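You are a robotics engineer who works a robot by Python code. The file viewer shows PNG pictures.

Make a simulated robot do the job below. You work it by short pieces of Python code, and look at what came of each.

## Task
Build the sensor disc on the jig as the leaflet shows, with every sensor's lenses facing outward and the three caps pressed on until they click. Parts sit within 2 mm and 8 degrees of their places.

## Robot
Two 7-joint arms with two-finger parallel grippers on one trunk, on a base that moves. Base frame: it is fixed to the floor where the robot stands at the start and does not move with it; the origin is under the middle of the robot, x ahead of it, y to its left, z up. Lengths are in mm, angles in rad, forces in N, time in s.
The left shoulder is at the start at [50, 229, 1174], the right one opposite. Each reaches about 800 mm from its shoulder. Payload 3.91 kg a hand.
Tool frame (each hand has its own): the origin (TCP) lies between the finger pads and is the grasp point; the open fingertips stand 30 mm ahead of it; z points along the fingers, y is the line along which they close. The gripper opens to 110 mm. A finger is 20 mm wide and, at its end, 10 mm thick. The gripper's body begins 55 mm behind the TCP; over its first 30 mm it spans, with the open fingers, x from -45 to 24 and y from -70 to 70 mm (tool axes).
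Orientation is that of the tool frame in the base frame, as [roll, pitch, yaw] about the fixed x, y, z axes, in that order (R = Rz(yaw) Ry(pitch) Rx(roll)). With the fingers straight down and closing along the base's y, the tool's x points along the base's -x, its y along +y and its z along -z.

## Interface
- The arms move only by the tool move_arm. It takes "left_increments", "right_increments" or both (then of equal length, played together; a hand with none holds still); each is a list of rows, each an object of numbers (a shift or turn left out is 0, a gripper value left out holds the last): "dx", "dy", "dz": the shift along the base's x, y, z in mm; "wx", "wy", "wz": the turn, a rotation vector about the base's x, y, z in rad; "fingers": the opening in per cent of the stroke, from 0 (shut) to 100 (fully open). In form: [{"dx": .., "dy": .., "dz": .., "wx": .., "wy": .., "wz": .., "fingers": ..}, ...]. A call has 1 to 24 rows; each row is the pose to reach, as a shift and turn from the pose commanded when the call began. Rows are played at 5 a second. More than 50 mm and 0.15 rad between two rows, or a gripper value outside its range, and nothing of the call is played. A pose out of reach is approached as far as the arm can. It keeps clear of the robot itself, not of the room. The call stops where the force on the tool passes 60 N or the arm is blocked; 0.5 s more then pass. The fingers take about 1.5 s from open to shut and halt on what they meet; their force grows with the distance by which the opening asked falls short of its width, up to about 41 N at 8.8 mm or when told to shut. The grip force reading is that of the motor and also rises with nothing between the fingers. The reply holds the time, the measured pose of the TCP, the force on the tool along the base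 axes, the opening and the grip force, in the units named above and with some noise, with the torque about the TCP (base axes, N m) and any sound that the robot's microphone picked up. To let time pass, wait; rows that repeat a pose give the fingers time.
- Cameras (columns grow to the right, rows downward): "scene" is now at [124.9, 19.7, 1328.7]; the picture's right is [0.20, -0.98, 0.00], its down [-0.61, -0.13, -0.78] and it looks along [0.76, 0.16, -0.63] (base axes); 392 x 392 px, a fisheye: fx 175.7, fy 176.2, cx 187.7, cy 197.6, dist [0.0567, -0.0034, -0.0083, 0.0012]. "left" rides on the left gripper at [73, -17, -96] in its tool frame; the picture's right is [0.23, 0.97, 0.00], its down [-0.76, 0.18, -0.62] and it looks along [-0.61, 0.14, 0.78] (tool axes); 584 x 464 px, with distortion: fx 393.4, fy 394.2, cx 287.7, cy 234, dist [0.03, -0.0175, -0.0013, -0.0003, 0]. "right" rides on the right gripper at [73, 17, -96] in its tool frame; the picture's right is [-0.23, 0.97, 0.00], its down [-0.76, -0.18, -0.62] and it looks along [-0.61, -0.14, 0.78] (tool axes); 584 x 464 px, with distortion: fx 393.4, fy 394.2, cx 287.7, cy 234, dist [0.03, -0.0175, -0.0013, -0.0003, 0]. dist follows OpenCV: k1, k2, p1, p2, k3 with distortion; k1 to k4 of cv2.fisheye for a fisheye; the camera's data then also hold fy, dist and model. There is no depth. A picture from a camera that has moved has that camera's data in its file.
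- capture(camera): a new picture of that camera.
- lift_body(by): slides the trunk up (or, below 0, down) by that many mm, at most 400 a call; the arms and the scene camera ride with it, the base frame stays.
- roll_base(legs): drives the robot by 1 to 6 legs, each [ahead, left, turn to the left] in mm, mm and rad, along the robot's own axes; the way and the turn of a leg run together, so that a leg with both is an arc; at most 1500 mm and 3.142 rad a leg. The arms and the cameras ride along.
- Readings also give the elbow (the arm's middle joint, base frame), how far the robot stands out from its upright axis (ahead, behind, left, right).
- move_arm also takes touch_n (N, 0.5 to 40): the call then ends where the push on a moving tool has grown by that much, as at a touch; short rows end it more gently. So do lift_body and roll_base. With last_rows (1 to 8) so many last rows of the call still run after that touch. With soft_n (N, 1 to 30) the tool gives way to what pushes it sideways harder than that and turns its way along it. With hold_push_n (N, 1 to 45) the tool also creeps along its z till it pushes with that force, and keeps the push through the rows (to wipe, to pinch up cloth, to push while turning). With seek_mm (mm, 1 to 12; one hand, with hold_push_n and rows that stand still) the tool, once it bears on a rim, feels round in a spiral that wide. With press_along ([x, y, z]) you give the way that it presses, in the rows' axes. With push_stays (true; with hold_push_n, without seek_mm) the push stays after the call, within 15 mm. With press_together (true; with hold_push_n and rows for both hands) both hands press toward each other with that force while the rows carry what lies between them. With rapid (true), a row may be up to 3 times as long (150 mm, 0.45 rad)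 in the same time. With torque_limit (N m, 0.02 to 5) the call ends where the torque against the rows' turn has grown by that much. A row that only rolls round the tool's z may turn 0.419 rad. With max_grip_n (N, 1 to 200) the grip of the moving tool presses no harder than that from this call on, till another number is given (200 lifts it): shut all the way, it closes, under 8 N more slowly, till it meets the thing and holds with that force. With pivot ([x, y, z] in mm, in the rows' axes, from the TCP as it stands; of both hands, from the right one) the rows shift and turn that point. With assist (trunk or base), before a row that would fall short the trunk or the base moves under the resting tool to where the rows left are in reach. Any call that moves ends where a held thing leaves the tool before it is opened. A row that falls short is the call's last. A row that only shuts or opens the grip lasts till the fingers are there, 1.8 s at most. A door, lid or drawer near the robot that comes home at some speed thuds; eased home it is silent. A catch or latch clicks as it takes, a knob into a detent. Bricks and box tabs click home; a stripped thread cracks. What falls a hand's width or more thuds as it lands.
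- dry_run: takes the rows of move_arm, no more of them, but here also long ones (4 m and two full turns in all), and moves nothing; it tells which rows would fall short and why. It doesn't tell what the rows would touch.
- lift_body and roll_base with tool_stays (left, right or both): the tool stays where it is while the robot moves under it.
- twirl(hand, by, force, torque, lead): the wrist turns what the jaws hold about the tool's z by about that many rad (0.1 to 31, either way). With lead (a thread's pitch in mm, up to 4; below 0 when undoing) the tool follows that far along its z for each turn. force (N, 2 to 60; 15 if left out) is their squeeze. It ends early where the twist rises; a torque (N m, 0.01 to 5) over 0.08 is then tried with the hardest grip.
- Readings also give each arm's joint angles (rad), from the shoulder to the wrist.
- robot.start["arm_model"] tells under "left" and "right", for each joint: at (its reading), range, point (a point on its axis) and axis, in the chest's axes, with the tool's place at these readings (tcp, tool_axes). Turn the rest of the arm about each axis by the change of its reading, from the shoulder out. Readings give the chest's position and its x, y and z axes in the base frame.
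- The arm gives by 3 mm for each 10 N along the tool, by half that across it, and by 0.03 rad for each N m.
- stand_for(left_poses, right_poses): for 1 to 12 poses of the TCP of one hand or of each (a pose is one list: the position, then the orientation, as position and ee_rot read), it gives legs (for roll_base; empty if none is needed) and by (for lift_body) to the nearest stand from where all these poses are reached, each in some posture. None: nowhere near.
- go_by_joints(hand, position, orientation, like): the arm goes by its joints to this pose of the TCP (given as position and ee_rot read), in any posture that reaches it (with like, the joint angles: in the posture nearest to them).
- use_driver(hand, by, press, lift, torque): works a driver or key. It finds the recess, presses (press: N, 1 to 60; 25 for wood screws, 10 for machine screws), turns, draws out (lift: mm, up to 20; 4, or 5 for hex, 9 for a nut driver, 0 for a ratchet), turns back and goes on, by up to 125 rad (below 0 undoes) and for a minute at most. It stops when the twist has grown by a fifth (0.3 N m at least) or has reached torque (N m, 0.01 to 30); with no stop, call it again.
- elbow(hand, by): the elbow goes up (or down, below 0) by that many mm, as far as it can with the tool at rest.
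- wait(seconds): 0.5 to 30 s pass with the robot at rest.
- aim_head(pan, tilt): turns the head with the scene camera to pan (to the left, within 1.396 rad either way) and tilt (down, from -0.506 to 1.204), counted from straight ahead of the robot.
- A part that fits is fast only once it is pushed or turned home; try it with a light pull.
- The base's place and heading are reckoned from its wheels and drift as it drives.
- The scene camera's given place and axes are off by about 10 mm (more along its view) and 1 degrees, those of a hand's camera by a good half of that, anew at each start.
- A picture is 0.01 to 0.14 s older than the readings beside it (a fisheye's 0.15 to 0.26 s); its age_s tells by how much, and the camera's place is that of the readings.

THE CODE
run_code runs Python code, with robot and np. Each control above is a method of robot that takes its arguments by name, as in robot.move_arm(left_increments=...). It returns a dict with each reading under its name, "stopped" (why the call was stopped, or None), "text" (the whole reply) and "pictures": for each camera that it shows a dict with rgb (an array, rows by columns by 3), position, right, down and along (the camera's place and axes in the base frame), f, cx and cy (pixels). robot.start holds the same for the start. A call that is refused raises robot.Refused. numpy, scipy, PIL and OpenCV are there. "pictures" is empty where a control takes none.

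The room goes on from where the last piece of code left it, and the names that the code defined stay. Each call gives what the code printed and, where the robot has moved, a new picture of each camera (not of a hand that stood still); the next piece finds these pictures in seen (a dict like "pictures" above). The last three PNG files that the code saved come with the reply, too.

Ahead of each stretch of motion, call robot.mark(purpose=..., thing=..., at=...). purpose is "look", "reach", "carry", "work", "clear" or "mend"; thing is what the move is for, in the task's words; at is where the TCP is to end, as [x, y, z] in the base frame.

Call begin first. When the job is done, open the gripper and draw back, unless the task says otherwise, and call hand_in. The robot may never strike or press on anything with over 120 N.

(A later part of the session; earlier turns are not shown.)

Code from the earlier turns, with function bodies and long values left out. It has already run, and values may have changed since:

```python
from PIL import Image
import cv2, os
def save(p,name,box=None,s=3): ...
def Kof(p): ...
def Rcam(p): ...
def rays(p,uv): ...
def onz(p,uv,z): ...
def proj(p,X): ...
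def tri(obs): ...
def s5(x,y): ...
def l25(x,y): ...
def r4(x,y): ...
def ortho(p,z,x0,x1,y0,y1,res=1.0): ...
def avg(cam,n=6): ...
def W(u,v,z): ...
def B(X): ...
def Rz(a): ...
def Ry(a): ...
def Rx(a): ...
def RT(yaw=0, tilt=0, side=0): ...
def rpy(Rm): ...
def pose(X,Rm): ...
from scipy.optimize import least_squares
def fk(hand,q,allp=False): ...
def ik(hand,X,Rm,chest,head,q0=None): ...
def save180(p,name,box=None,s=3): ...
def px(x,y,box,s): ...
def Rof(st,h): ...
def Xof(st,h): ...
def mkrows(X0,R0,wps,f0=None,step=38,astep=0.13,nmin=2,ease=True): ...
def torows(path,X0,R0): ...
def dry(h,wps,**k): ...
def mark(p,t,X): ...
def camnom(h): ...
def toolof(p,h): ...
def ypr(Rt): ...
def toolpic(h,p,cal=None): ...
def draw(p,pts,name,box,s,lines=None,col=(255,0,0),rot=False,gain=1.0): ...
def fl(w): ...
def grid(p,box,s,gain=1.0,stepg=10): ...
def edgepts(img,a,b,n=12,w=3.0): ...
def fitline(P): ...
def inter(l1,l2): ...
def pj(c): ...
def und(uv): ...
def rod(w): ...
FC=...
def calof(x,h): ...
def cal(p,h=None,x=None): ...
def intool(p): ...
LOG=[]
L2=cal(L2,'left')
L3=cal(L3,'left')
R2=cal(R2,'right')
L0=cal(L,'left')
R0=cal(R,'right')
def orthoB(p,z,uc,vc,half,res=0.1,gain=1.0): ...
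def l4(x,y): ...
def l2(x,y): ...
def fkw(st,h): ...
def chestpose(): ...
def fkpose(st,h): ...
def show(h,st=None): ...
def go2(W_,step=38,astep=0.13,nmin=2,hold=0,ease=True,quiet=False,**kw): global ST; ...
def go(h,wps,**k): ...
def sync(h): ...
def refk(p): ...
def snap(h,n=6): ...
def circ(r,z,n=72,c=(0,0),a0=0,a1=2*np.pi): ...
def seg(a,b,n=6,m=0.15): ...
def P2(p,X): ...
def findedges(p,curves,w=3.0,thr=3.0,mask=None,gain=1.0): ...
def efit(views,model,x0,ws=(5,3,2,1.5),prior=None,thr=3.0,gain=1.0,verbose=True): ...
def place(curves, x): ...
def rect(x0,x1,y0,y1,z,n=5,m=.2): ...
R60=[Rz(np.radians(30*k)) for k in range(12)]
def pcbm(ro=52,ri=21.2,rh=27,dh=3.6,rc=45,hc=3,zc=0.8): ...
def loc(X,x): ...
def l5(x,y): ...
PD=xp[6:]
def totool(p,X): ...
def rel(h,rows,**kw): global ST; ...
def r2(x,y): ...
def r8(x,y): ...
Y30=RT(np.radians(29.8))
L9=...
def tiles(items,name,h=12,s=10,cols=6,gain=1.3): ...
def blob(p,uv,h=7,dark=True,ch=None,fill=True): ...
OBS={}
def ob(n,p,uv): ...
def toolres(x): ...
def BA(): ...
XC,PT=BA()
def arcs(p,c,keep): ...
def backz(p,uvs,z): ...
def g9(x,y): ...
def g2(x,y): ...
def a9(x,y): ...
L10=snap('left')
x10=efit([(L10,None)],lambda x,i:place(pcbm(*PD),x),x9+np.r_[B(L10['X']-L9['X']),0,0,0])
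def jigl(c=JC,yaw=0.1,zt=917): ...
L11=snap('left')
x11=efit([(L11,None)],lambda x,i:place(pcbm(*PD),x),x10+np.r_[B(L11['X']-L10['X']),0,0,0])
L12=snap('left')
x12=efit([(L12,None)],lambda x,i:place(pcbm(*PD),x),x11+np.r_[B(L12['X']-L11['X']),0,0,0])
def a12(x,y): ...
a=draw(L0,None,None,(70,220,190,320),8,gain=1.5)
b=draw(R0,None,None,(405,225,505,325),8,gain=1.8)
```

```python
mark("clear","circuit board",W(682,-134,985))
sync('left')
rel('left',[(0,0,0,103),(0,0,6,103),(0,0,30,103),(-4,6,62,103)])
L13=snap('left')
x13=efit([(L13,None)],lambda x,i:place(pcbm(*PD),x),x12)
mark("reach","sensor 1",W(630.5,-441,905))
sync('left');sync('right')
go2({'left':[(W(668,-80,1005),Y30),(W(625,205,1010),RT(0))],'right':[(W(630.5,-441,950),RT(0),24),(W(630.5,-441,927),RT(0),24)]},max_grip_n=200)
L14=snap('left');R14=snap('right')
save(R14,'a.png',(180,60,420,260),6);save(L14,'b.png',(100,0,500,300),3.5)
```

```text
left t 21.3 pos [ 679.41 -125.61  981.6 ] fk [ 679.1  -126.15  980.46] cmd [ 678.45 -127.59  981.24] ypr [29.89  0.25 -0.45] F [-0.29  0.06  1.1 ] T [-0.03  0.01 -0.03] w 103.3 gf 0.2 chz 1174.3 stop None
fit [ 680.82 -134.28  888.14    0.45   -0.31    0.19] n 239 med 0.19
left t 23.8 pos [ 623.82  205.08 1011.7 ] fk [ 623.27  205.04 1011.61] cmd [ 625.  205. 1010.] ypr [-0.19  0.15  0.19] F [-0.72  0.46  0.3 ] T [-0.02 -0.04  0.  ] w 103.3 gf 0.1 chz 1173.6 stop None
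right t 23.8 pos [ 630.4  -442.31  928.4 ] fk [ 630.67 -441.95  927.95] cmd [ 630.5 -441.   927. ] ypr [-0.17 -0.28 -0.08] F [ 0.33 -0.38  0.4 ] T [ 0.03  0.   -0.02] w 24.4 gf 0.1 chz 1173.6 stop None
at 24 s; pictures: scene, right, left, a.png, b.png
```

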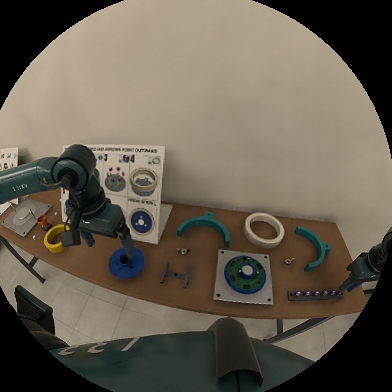

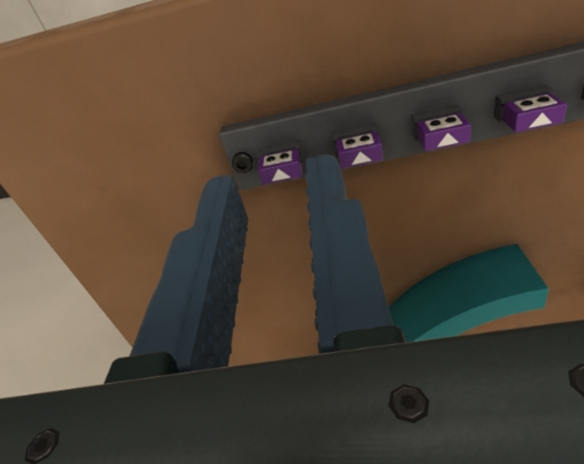

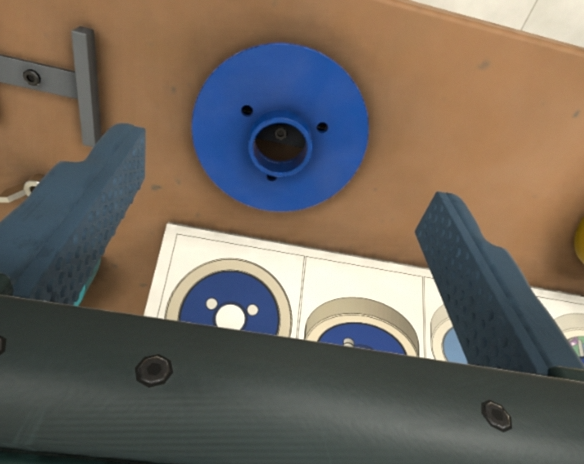

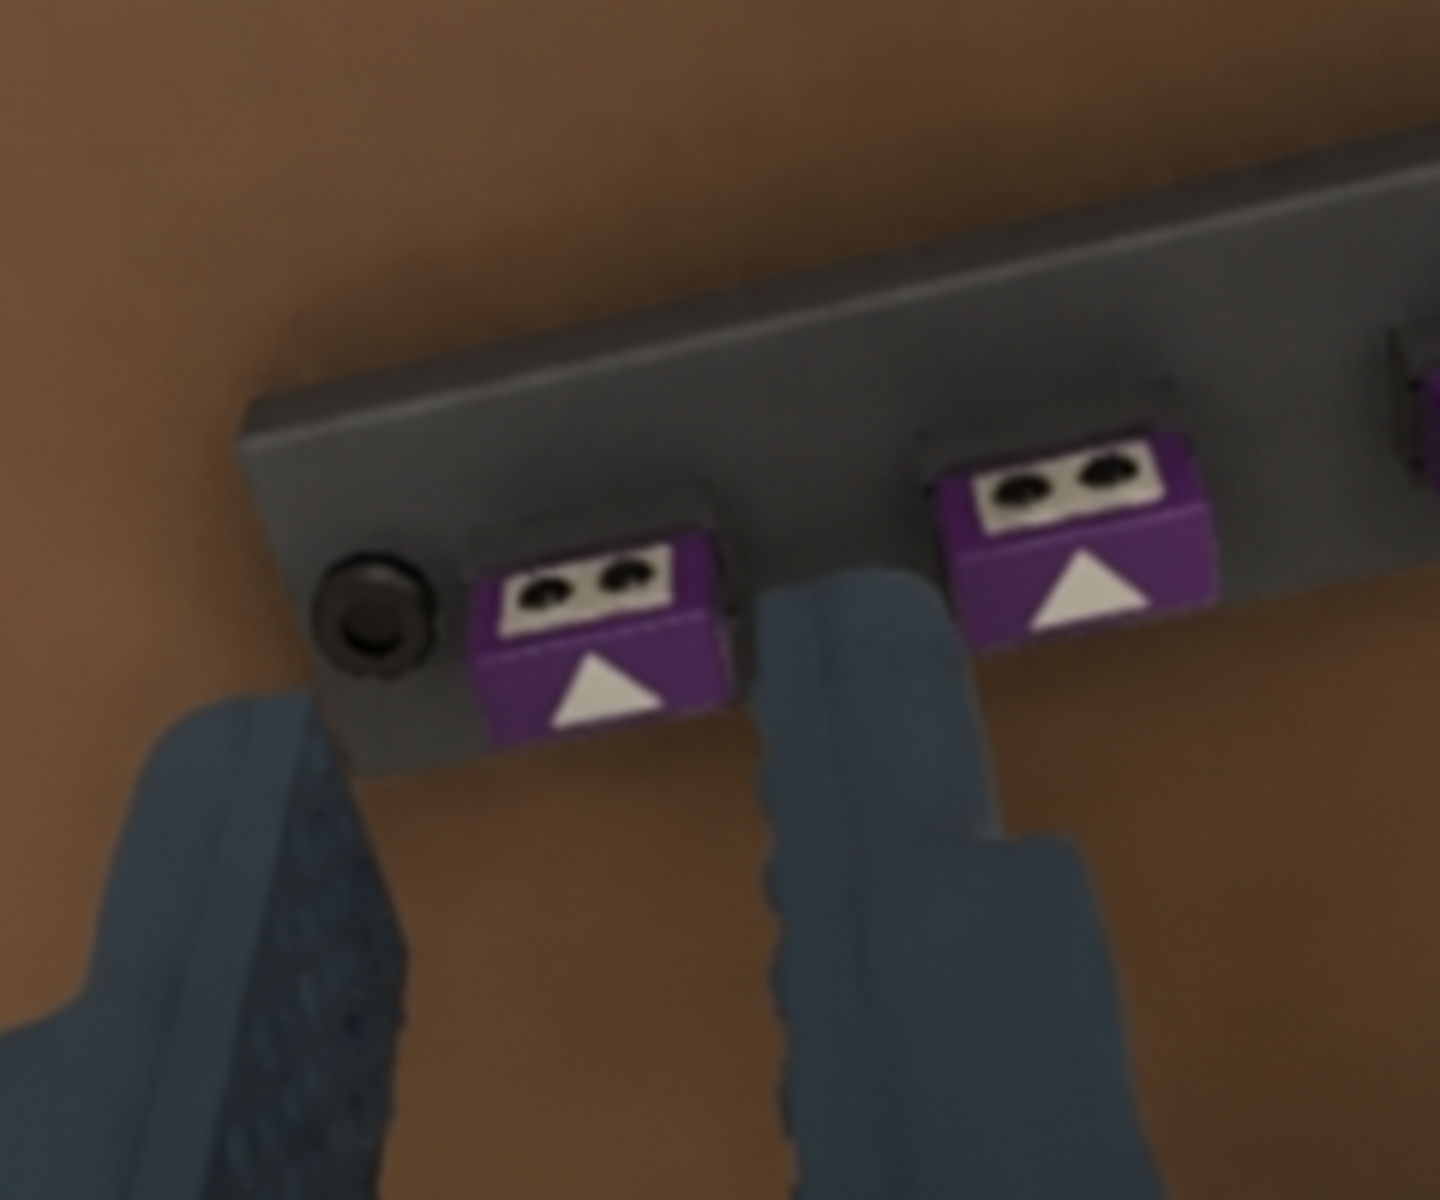

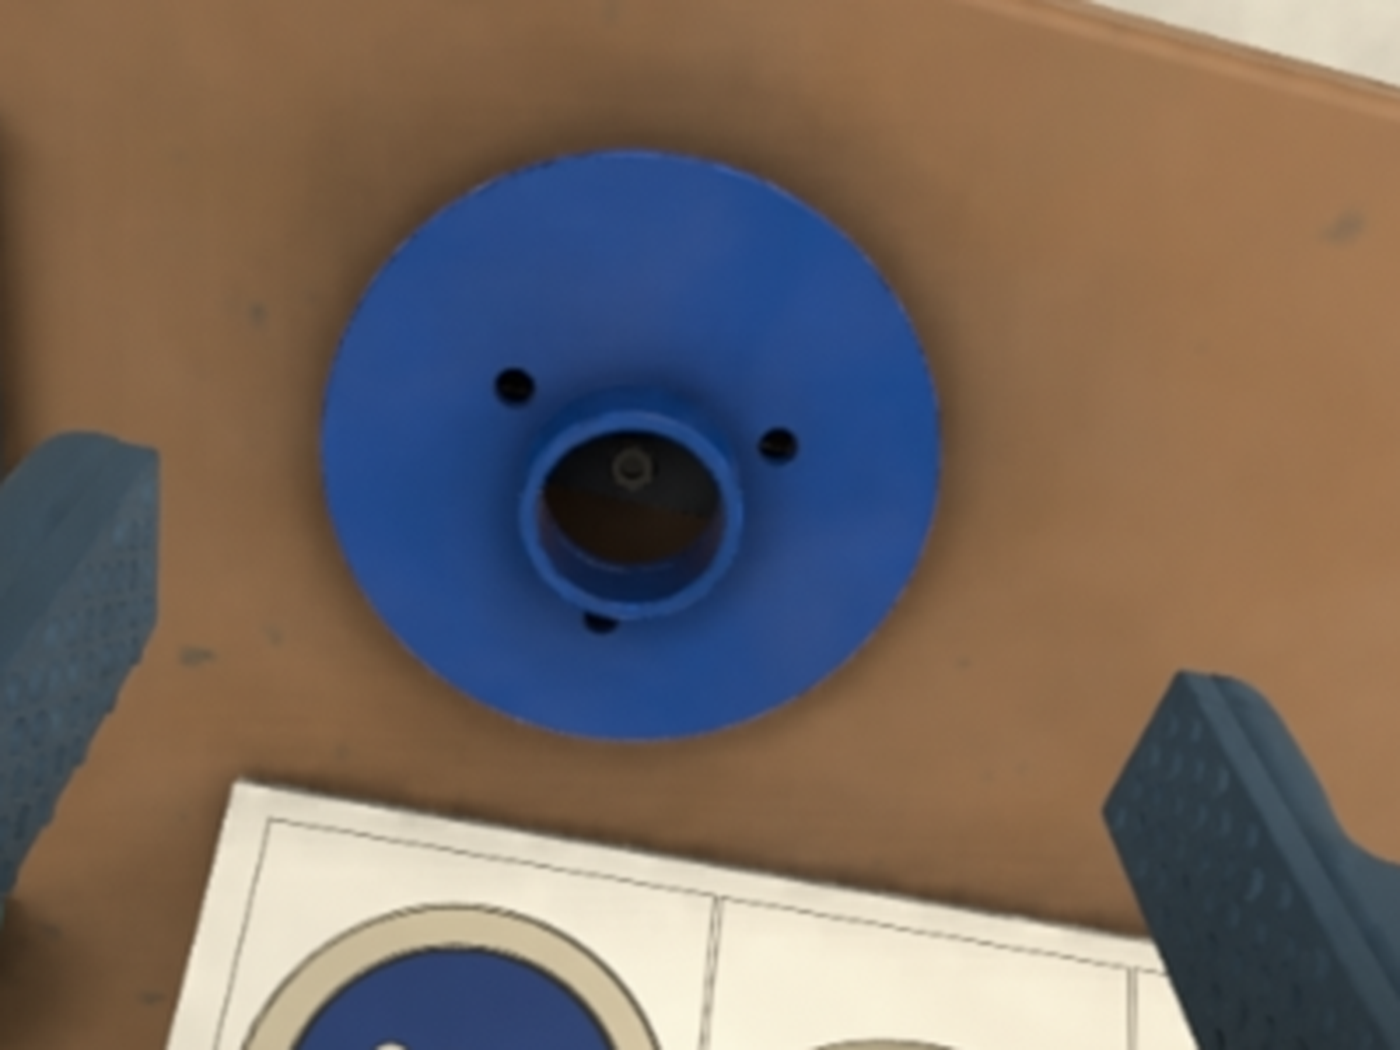

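```python
def a14(x,y): return px(x,y,(180,60),6)
FC+=[('right',1,-1,24.4,a14(310,692)),('right',-1,-1,24.4,a14(410,950)),('right',1,1,24.4,a14(755,592))]
for i in (2,3,4,5): ob('s%d'%i,R14,blob(R14,P2(R14,W(*PT['s%d'%i]))[0],11,False,1))
PT['FL']=np.array([612.9,-66.5,873])
for p in(L11,L12,L13):
    for n in('BR','FL','BL'):
        uv=P2(p,W(*PT[n][:2],872))[0]
        if n=='BL' and p is L11: continue
        ob(n,p,blob(p,uv,15 if n!='BL' else 10))
ob('FL',L9,blob(L9,(498.5,114.5),13))
tiles([(n,p,uv) for n,o in OBS.items() for p,uv in o if any(p is q for q in(R14,L11,L12,L13))],'b.png',14,7,7)
XC,PT=BA()
for p in LOG+[L2,L3,R2]: refk(p)
for k in('BL','BR','FL','s0','s4','s5'): print(k,PT[k])
def sensm(hd=4.5,hw=8.5,H=11,ta=-3,tb=3,tw=4,pw=6,pz0=-2,pz1=-9,px_=0.3,ret=False):
    # origin: middle of the top face; lenses face -x
    cs=[seg((ta,0,0),(tb,tw,0),8),seg((tb,tw,0),(tb,-tw,0),8),seg((tb,-tw,0),(ta,0,0),8)]
    c=[(-hd-px_,-pw,pz0),(-hd-px_,pw,pz0),(-hd-px_,pw,pz1),(-hd-px_,-pw,pz1)];cs+=[seg(c[i],c[(i+1)%4],10 if i%2==0 else 5) for i in range(4)]
    cs+=[seg((hd,-hw,0),(hd,hw,0),10),seg((-hd,-hw,-H),(-hd,hw,-H),10)]
    cs+=[seg((-hd,s*hw,0),(hd,s*hw,0),5) for s in(1,-1)]+[seg((-hd,s*hw,0),(-hd,s*hw,-H),5) for s in(1,-1)]
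    return cs
# corner picks on sensors 5 and 4
C5=[((-1,-1,0),(473,662)),((-1,1,0),(726,607)),((1,1,0),(733,700)),((1,-1,0),(497,752)),((-1,1,1),(712,527)),((-1,-1,1),(478,580))]
C4=[((-1,-1,0),(953,560)),((-1,1,0),(1215,502)),((1,1,0),(1218,603)),((1,-1,0),(965,655)),((-1,1,1),(1190,425)),((-1,-1,1),(935,478))]
zt=PT['s5'][2]
def f(x): return np.concatenate([P2(R14,W(x[0]+a*x[3],x[1+n]+b*x[4],zt-c*x[5]))[0]-a14(*uv) for n,C in enumerate((C5,C4)) for (a,b,c),uv in C])
s=least_squares(f,[631,-441,-410,4.5,8.5,11]);print(s.x,s.fun)
su,sv5,sv4,hd,hw,H=s.x
def m(x,i): return place(sensm(hd,hw,H,*x),[su,sv5,zt,0])[:7]+place(sensm(hd,hw,H,*x),[su,sv4,zt,0])[:7]
xs=efit([(R14,None)],m,[-3,3,4,6,-2,-9],ws=(3,2,1.5))
SD=[hd,hw,H]+list(xs)
draw(R14,None,'a.png',(235,110,400,200),9,place(sensm(*SD),[su,sv5,zt,0])+place(sensm(*SD),[su,sv4,zt,0]),gain=2);
```

```text
cost 18.373205743229533 183
[ -0.32  -1.59   1.67   2.7    5.17  -2.47  -1.46   4.37   6.41   0.47   5.29  -1.53   9.75  29.95   0.84  23.01  25.31 -64.18  22.76 -55.41]
[0.3  0.17 0.43 0.93 1.7  0.96 0.28 0.2  0.43 0.99 1.62 1.12 0.07 0.36 0.14 0.3  0.17 0.42 1.19 0.96]
[[-0.04  0.22  0.28  0.31  0.04 -0.04]
 [-0.33  0.13 -0.12  0.18  0.36 -0.11]
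 [ 0.12  0.18  0.04 -0.07 -0.05  0.16]
 [-0.09  0.17  0.09  0.08  0.03  0.04]
 [ 0.15 -0.29  0.01 -0.06 -0.11  0.07]
 [ 0.86  0.09  0.35  0.11 -0.31 -0.21]
 [-0.18 -0.14 -0.17 -0.07  0.01  0.07]
 [ 0.18 -0.21  0.08 -0.09 -0.06  0.03]
 [-0.03 -0.06 -0.33 -0.02  0.12 -0.14]
 [ 0.16  0.53  0.07  0.03 -0.14  0.24]
 [-0.1  -0.11 -0.09 -0.03  0.12 -0.11]
 [-0.21 -0.38 -0.08 -0.03  0.05 -0.1 ]
 [-0.28 -0.12 -0.2   0.06  0.19 -0.3 ]]
BL [749.53 -65.4  871.15]
BR [ 749.26 -201.89  872.1 ]
FL [612.84 -65.99 872.21]
s0 [ 631.83 -286.23  884.9 ]
s4 [ 631.95 -410.04  885.36]
s5 [ 632.01 -440.88  885.36]
[ 631.42 -440.34 -409.73    3.37    8.     10.99] [-0.56 -0.29 -1.4   0.23  1.13  0.15  0.2  -0.33  0.36  0.16  0.27 -0.29 -0.31 -0.13  0.08  0.2   1.04 -0.22  0.35 -0.09 -1.05  0.21 -0.07  0.39]
fit [-2.28  2.53  3.93  5.37 -1.6  -8.24] n 108 med 0.26
at 24 s; pictures: b.png, a.png
```

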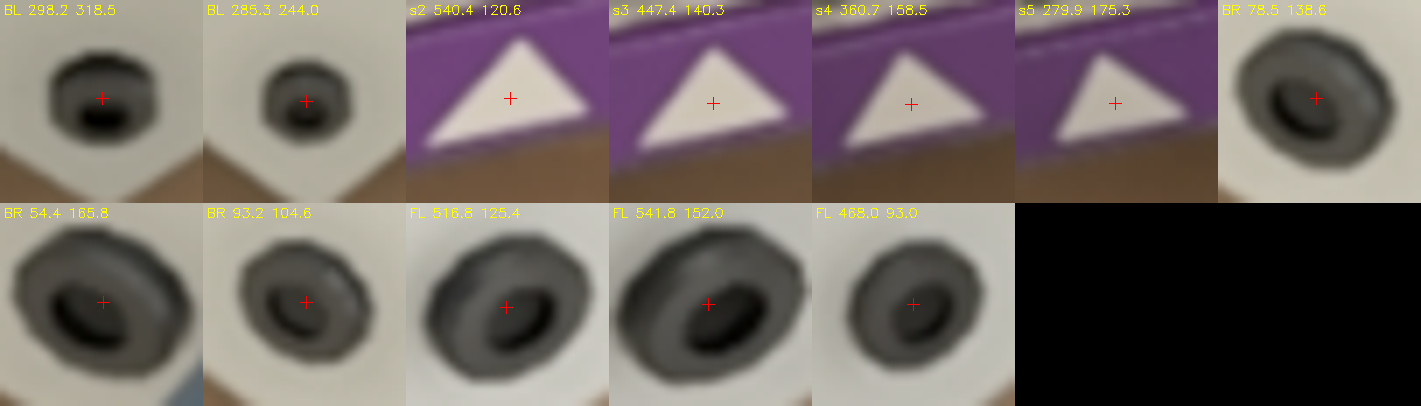

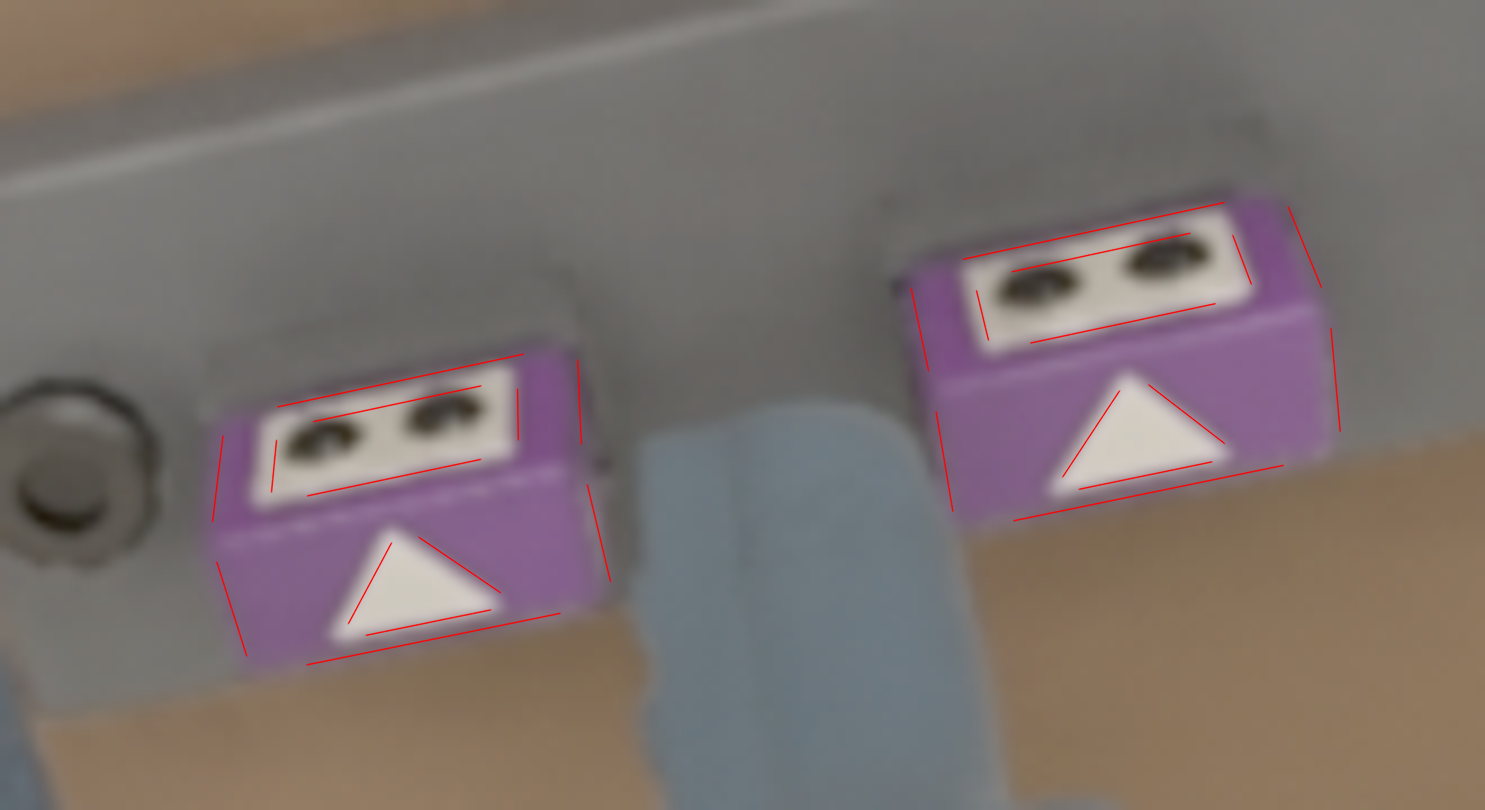

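```python
def m(x,i): return sum([place(sensm(3.5,8,12,*x[3:]),[x[0],v,885.3,0]) for v in x[1:3]],[])
xs=efit([(R14,None)],m,[631.4,-440.6,-409.9,-2.3,2.6,3.9,5.5,-1.8,-10.4],ws=(1.5,1.2,1))
SD=[3.5,8,12]+list(xs[3:])
sync('right')
go('right',[(W(xs[0],xs[1],918),RT(0)),(W(xs[0],xs[1],905.3),RT(0))],step=6,touch_n=5)
R15=snap('right')
def sensfit(p,x0,free=(0,1,3),ws=(3,2,1.2),prior=None,only=None,verbose=True):
    x0=np.array(list(x0)+[0]*(6-len(x0)),float);free=list(free)
    def full(y): x=x0.copy();x[free]=y;return x
    cs=sensm(*SD);cs=[cs[i] for i in (only or range(9))]
    y=efit([(p,None)],lambda y,i:place(cs,full(y)),x0[free],ws=ws,prior=prior,verbose=verbose);return full(y)
def tricen(p,x):
    uv=blob(p,P2(p,place([np.array([[(SD[3]+2*SD[4])/3,0,0]])],x)[0])[0],12,False,1)
    q=B(onz(p,uv,x[2]));d=q-B(place([np.array([[(SD[3]+2*SD[4])/3,0,0]])],x)[0][0]);x=np.array(x,float);x[:2]+=d[:2];return x
x=sensfit(R15,tricen(R15,[xs[0],xs[1],885.3,0]));print(totool(R15,W(*x[:3])))
draw(R15,None,'a.png',(200,130,380,260),7,place(sensm(*SD),x),gain=2);
```

```text
fit [ 631.58 -440.76 -409.93   -2.43    2.4     3.94    5.56   -1.63   -9.99] n 159 med 0.08
right t 25.3 pos [ 633.13 -439.63  914.7 ] fk [ 631.33 -440.55  914.58] cmd [ 631.33 -440.55  914.58] ypr [-0.16  0.4   0.28] F [0.16 0.27 1.  ] T [0.04 0.04 0.  ] w 24.4 gf 0.0 chz 1173.6 stop stopped in row 5 (right hand): the force on the tool changed by as much as was asked; the commanded pose now lies on the row's line, as far along as the tool got
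    ["stopped in row 5 (right hand): the force on the tool changed by as much as was asked; the commanded pose now lies on the row's line, as far along as the tool got"]
fit [ 630.93 -441.2     0.32] n 63 med 0.08
[ 0.2  -0.79 29.28]
at 25 s; pictures: scene, right, a.png
```

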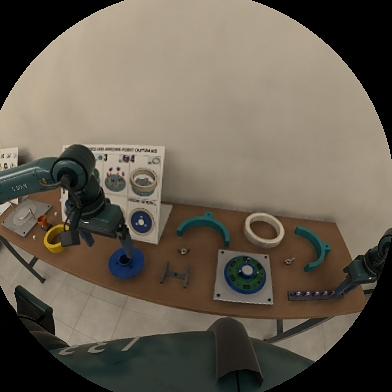

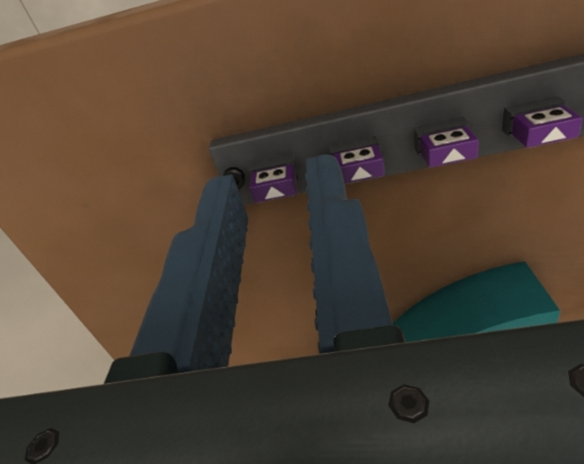

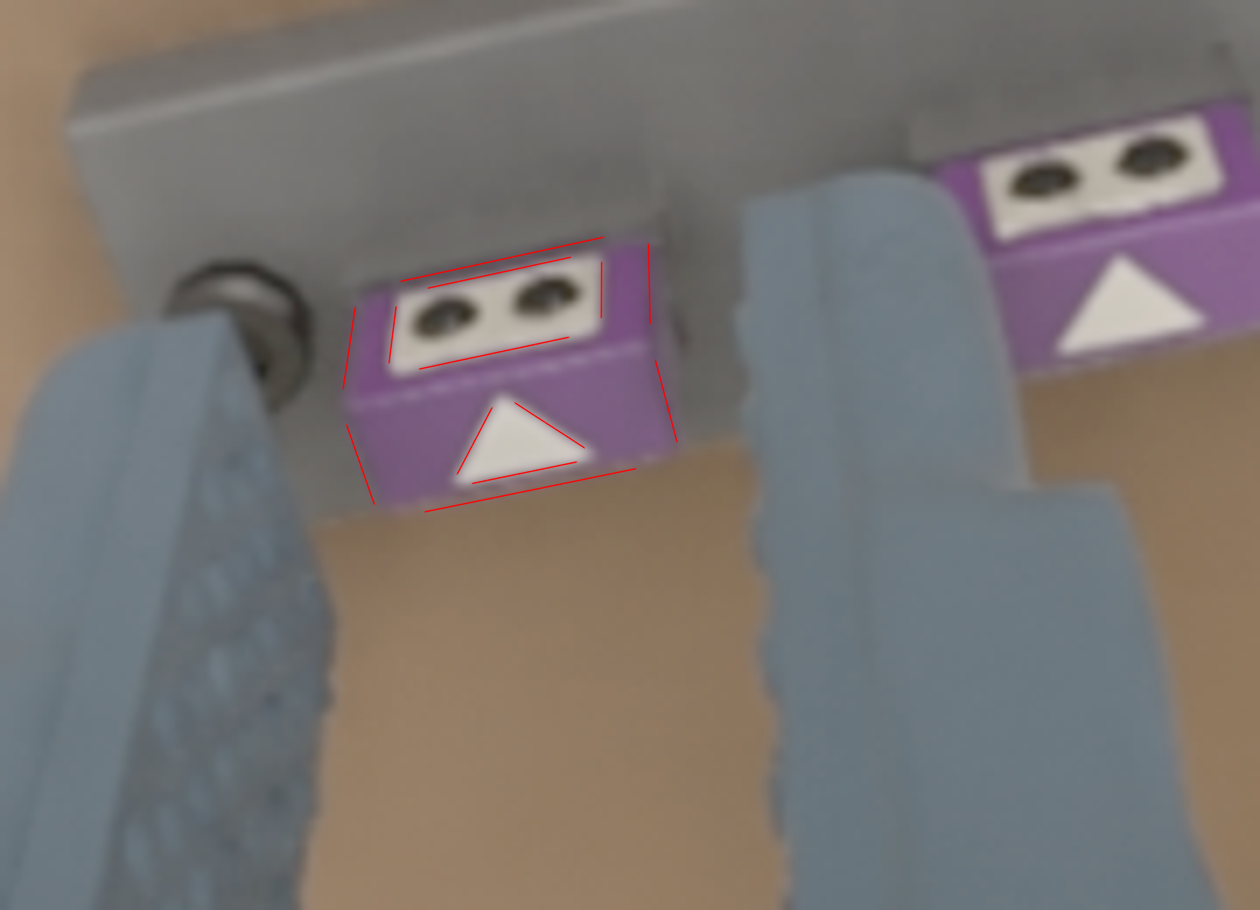

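```python
mark("reach","sensor 1",W(631,-441.5,905.3))
rel('right',[(0,-.6,.8,21),(-.2,-1.1,.8,21),(-.2,-1.1,-1,21),(-.2,-1.1,-4,21),(-.2,-1.1,-7,21),(-.2,-1.0,-9.2,21)],touch_n=5)
R15=snap('right')
x=sensfit(R15,tricen(R15,x));print(totool(R15,W(*x[:3])))
draw(R15,None,'a.png',(200,130,380,260),7,place(sensm(*SD),x),gain=2);
```

```text
right t 26.8 pos [ 630.8  -441.38  906.4 ] fk [ 631.6  -441.05  905.62] cmd [ 631.13 -441.55  905.38] ypr [-0.18  0.34  0.25] F [ 0.85 -0.8  -0.1 ] T [ 0.02 -0.05 -0.01] w 21.3 gf 0.0 chz 1173.6 stop None
fit [ 631.61 -441.47    0.1 ] n 59 med 0.07
[-0.13 -0.51 20.31]
at 27 s; pictures: scene, right, a.png
```

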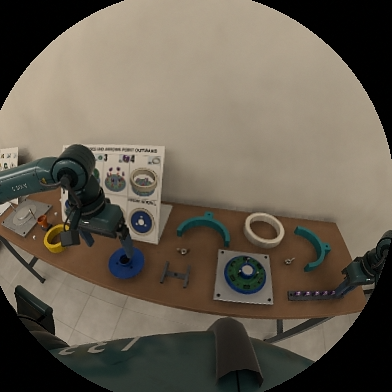

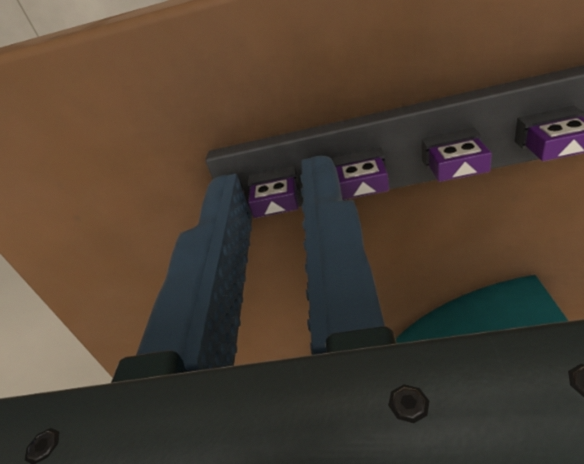

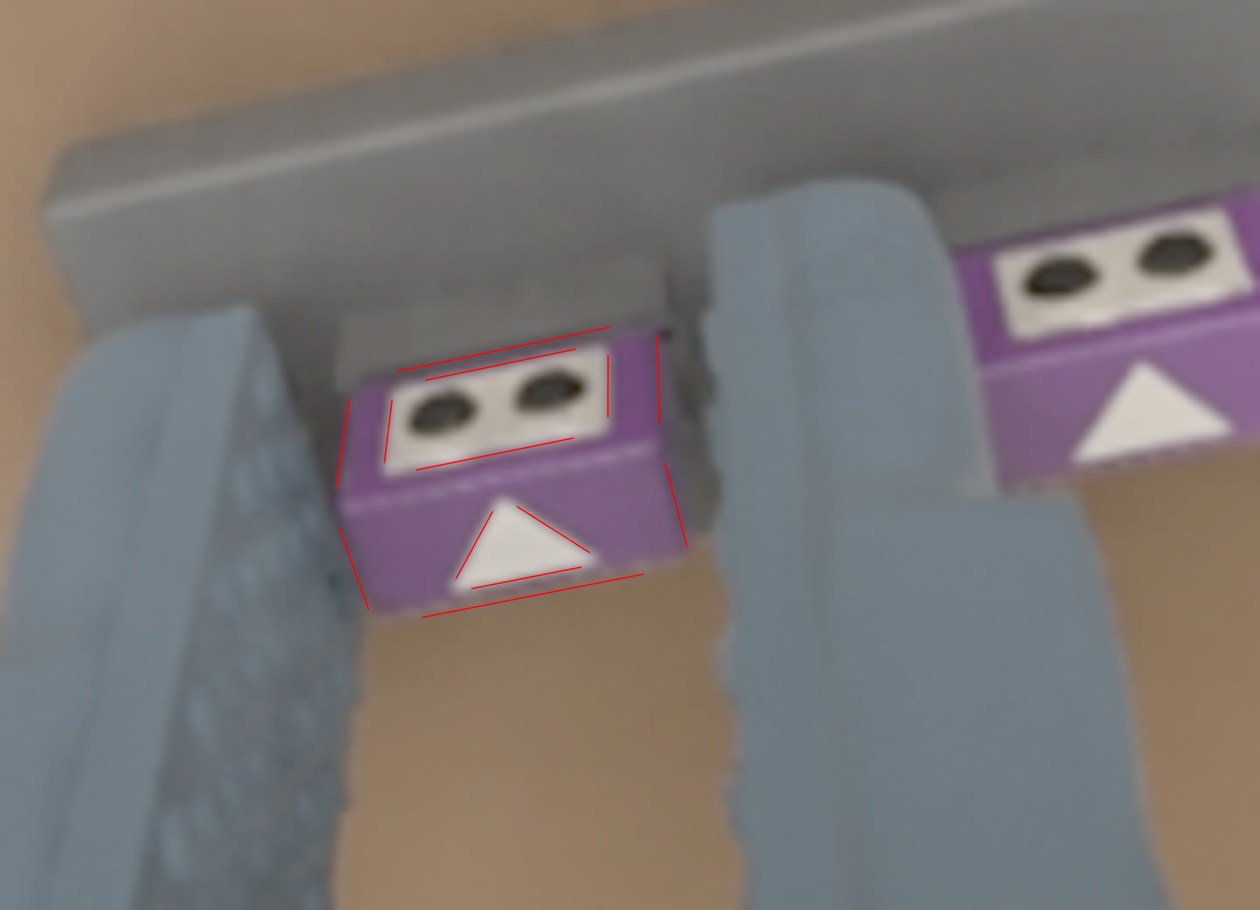

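```python
rel('right',[(0,-.3,0,0),(0,-.3,0,0)],max_grip_n=25)
PC=np.array([681.0,-134.1]);PYAW=0.3
def sockpos(k,z): 
    a=np.radians(60*k+PYAW);return W(PC[0]+43.5*np.cos(a),PC[1]+43.5*np.sin(a),z)
mark("carry","sensor 1",sockpos(3,927))
rel('right',[(0,0,2),(0,0,5),(0,0,10),(0,0,22)])
R16=snap('right')
def heldfit(p,zt=20.3,free=(0,1,2,3,4),verbose=False):
    X=B(p['X']+p['Rt']@np.array([0,0,zt]));a=ypr(p['Rt'])
    x=tricen(p,list(X)+list(a))
    pr=np.array([3,3,.3,1.5,2,2])[list(free)]
    x=sensfit(p,x,free,prior=pr,verbose=verbose)
    print('held in tool',totool(p,W(*x[:3])),'ang',x[3:]-a);return x
x=heldfit(R16)
draw(R16,None,'a.png',(200,130,380,260),7,place(sensm(*SD),x),gain=2);
```

```text
right t 27.8 pos [ 633.61 -439.74  906.  ] fk [ 631.92 -440.5   904.92] cmd [ 631.13 -441.85  905.38] ypr [0.37 0.51 0.32] F [-0.54 -0.6   0.  ] T [ 0.02 -0.01  0.  ] w 14.9 gf 22.3 chz 1173.6 stop None
right t 29.0 pos [ 630.71 -442.28  927.5 ] fk [ 630.49 -441.76  926.69] cmd [ 631.13 -441.85  927.38] ypr [0.36 0.36 0.27] F [-0.57  0.22 -0.5 ] T [-0.02 -0.02  0.  ] w 14.9 gf 22.3 chz 1173.6 stop None
held in tool [ 0.4  -0.13 21.22] ang [ 0.04 -5.99  0.  ]
at 29 s; pictures: scene, right, a.png
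```

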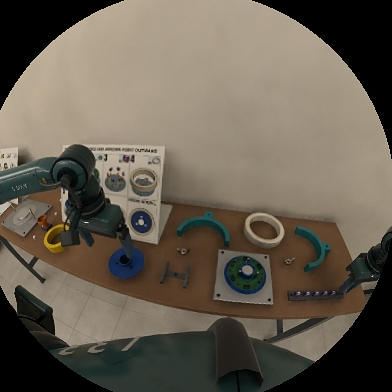

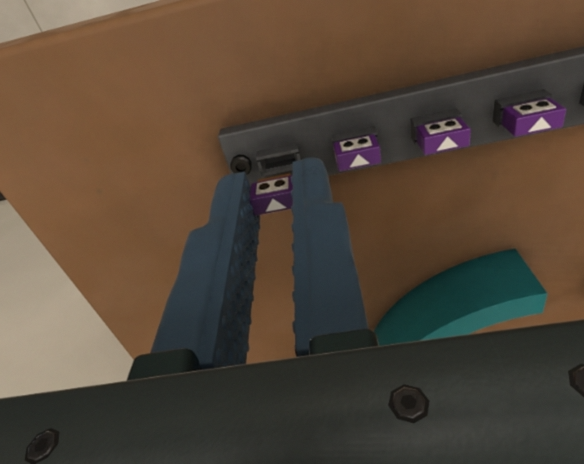

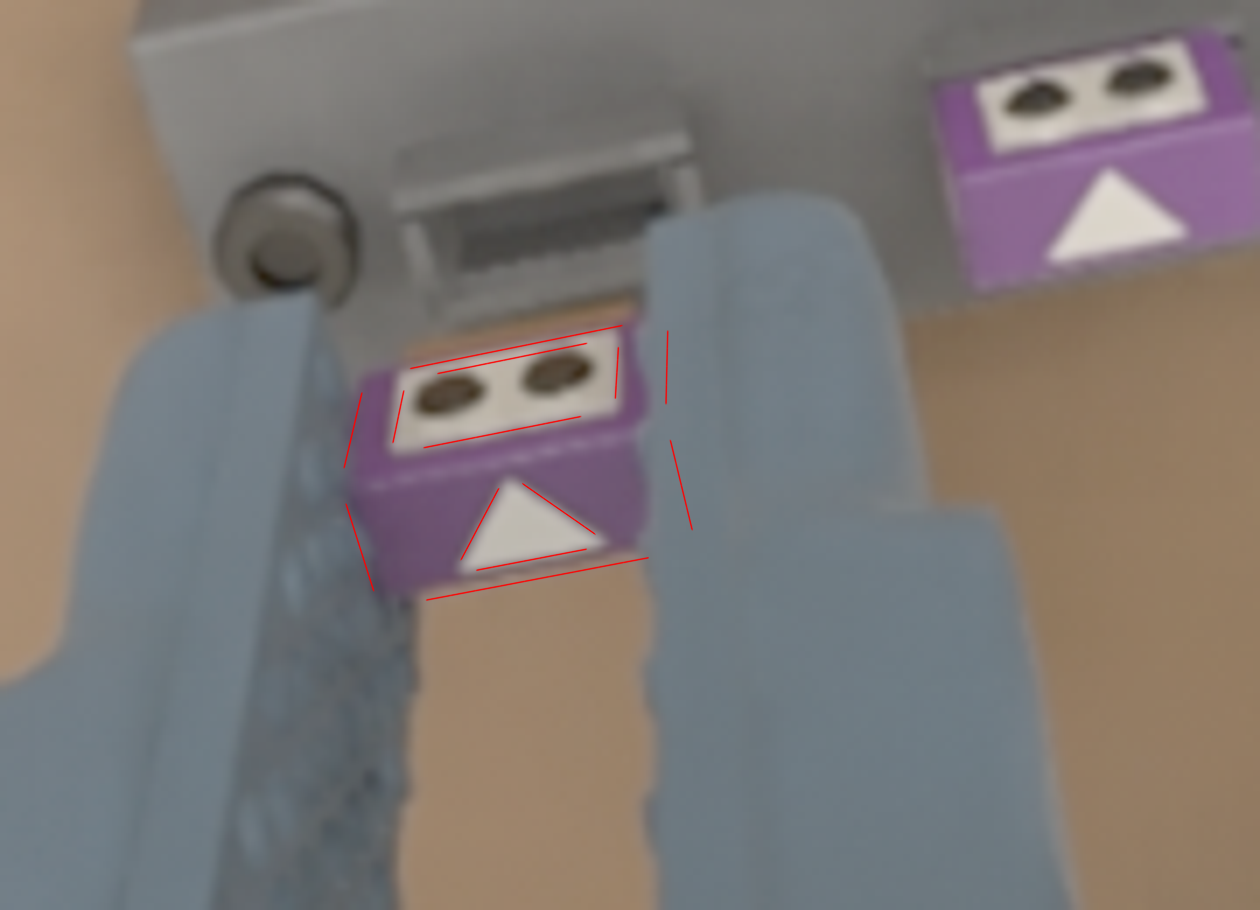

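```python
q=intool(R16)
for zz in (36.5,37.5): print('tab edge',onz(q,np.array([px(410,345,(200,130),7),px(630,300,(200,130),7)]),zz))
print('tri',onz(q,blob(R16,px(525,530,(200,130),7),12,False,1),20.0))
sync('right')
Rk=RT(np.radians(PYAW))
go('right',[(W(631,-425,955),RT(0)),(W(633,-330,975),Rk),(W(635,-165,972),Rk),(sockpos(3,960),Rk),(sockpos(3,943),Rk)])
R17=snap('right')
def handmask(p):
    w=p['st'][p['hand']+'_grip_width'];q=intool(p);m=np.zeros((464,584),np.uint8)
    for s in(1,-1):
        for (y1,z0,z1) in[(13,5,31),(19,-55,12)]:
            P=np.array([[a,s*(w/2+b),c] for a in(-11,11) for b in(-.7,y1) for c in(z0,z1)])
            cv2.fillConvexPoly(m,cv2.convexHull(P2(q,P).astype(np.int32)),1)
    P=np.array([[23,y,-54] for y in np.linspace(-60,60,9)]);uv=P2(q,P)
    cv2.fillPoly(m,[np.vstack([uv,[[900,900],[-300,900]]]).astype(np.int32)],1)
    if w<18:
        P=np.array([[a,b,c] for a in(-5,5) for b in(-9,9) for c in(19,34)]);cv2.fillConvexPoly(m,cv2.convexHull(P2(q,P).astype(np.int32)),1)
    return m>0
def hullmask(p,m,P):
    c=(P-p['position'])@Rcam(p)
    mm=np.zeros(m.shape,np.uint8);cv2.fillConvexPoly(mm,cv2.convexHull(P2(p,P).astype(np.int32)),1);return m|(mm>0)
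PLACED=[]
def jigmask(p):
    m=handmask(p);x=[PC[0],PC[1],0,PYAW]
    m=hullmask(p,m,place([np.vstack([circ(20,893,24),circ(22,908,24)])],x)[0])
    for k in range(3): m=hullmask(p,m,place([np.vstack([circ(5,889,12,(27,0)),circ(5,919,12,(27,0))])@R60[4*k].T],x)[0])
    for k in range(6): m=hullmask(p,m,place([np.array([[a,b,c] for a in(39,48) for b in(-9,9) for c in(889.5,907.5 if k in PLACED else 895)])@R60[2*k].T],x)[0])
    return m
def sockl(k,z=6.47,d=3.89,w=8.33): return np.array([[43.47+a*d,b*w,z] for a,b in[(1,1),(1,-1),(-1,-1),(-1,1),(1,1)]])@R60[2*k].T
def pcbfit(p,verbose=True,ws=(6,4,2,1.5)):
    def mdl(x,i):
        cs=pcbm(*PD);return place([cs[0]]+cs[5:],x)
    return efit([(p,jigmask(p))],mdl,[PC[0],PC[1],888.4,PYAW,-.25,.15],ws=ws,prior=[5,5,.5,2,.1,.1],thr=2,gain=1.5,verbose=verbose)
x17=pcbfit(R17)
draw(R17,None,'a.png',(110,100,440,370),4.5,place(pcbm(*PD)+[sockl(k) for k in range(6)],x17),gain=2);
def sockw(k,x): return place([np.array([[43.47,0,6.47]])@R60[2*k].T],x)[0][0]
print('socket in tool',totool(R17,sockw(3,x17)))
```

```text
tab edge [[ 2.29 -6.   36.5 ]
 [ 2.3   5.84 36.5 ]]
tab edge [[ 1.74 -6.22 37.5 ]
 [ 1.76  5.72 37.5 ]]
tri [ 0.28  0.18 20.  ]
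right t 31.7 pos [ 638.34 -132.87  942.4 ] fk [ 637.57 -132.43  945.17] cmd [ 637.5  -134.33  943.  ] ypr [-0.11 -0.18 -0.06] F [-0.84  0.39  0.5 ] T [-0.02  0.02 -0.02] w 14.9 gf 22.5 chz 1169.4 stop None
fit [ 680.51 -132.86  891.1     0.47    0.06   -0.16] n 94 med 0.22
socket in tool [ 0.67 -0.73 47.56]
at 32 s; pictures: scene, right, a.png
```

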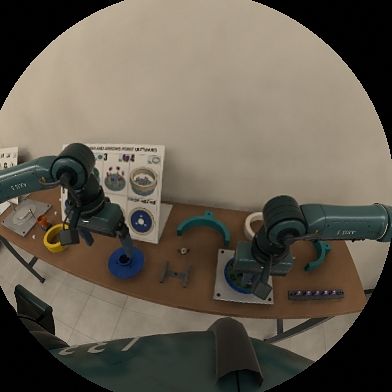

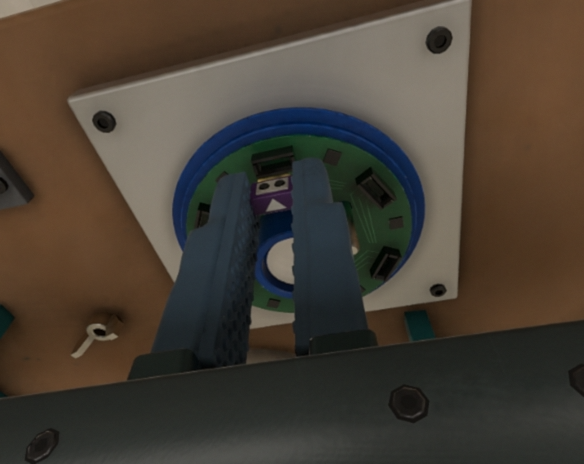

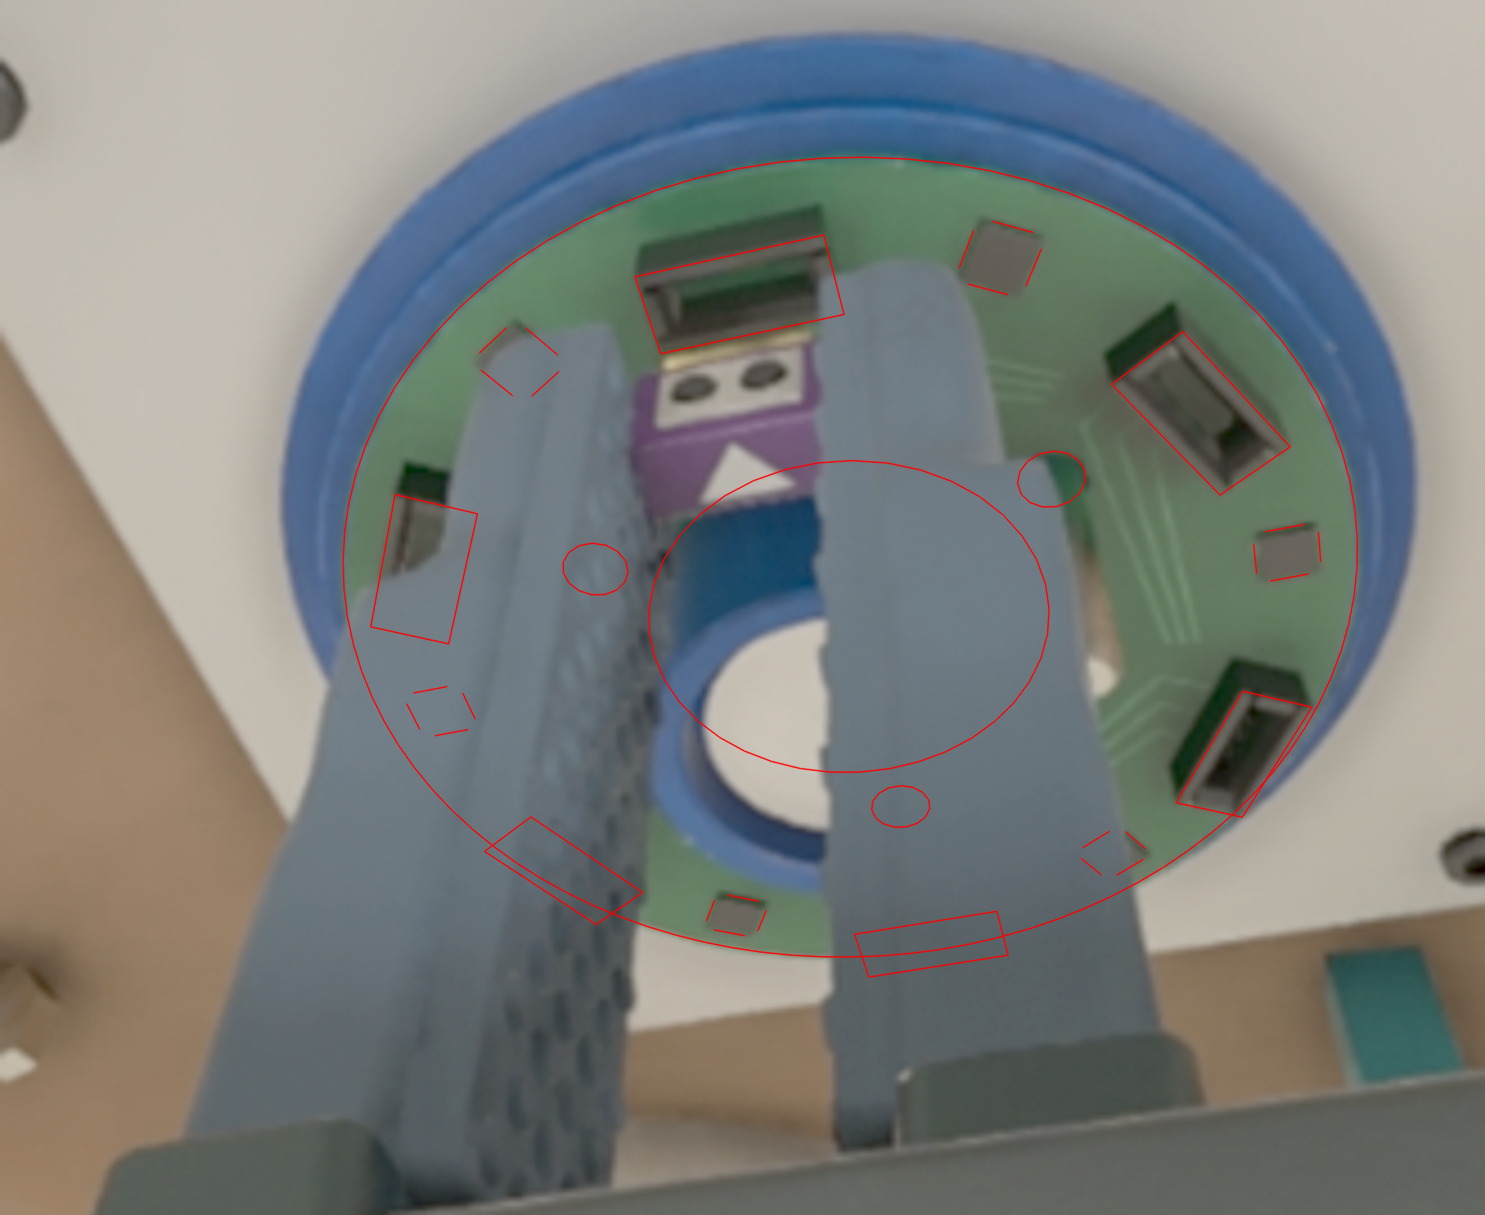

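```python
CH=chestpose()
def fkpose(st,h):
    c,A=CH;c=c.copy()
    zs=[st['chest position'][2]]+[st[g+'_position'][2]-(A@fk(g,st[g+'_joint angles'])[0])[2] for g in('left','right')]
    c[2]=np.mean(zs) if st['t']>30 else 1173.5
    X,Rm=fk(h,st[h+'_joint angles']);u_,_,vt=np.linalg.svd(A@Rm);return A@X+c,u_@vt
def pcbfit(p,verbose=True,ws=(8,5,3,1.5),x0=None):
    def mdl(x,i):
        cs=pcbm(*PD);return place([cs[0]]+cs[5:],x)
    return efit([(p,jigmask(p))],mdl,[PC[0],PC[1],888.4,PYAW,0,0] if x0 is None else x0,ws=ws,prior=[5,5,1.5,2,.1,.1],thr=2,gain=1.5,verbose=verbose)
def sockerr(p,k,tab=(0.6,0),name='a.png'):
    x=pcbfit(p);s=sockw(k,x);t=p['X']+p['Rt']@np.array([tab[0],tab[1],37.])
    e=B(s-t);dy=(x[3]+60*k-180-ypr(p['Rt'])[0]+180)%360-180
    print('socket in tool',totool(p,s),'err',e,'dyaw',round(dy,2))
    if name: draw(p,None,name,(160,100,440,330),5,place(pcbm(*PD)[:1]+[sockl(k) for k in range(6)],x),gain=2)
    return e,dy
refk(R17);sync('right')
e,dy=sockerr(R17,3)
rel('right',[(e[0],e[1],-3),(e[0],e[1],e[2]+2.5)])
R18=snap('right');e,dy=sockerr(R18,3)
```

```text
fit [ 680.44 -132.86  888.3     0.48    0.06   -0.28] n 87 med 0.18
socket in tool [ 0.74 -0.72 47.35] err [ -0.11  -0.73 -10.35] dyaw 0.59
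right t 32.4 pos [ 637.81 -134.39  936.8 ] fk [ 636.82 -133.95  935.75] cmd [ 637.46 -133.16  934.32] ypr [-0.1  -0.13 -0.24] F [-0.46  0.71  0.4 ] T [0.03 0.   0.02] w 14.9 gf 21.5 chz 1169.3 stop None
fit [ 680.21 -133.95  888.41    0.44   -0.07   -0.26] n 82 med 0.14
socket in tool [ 0.19 -0.13 40.93] err [ 0.42 -0.15 -3.92] dyaw 0.54
at 32 s; pictures: scene, right, a.png
```

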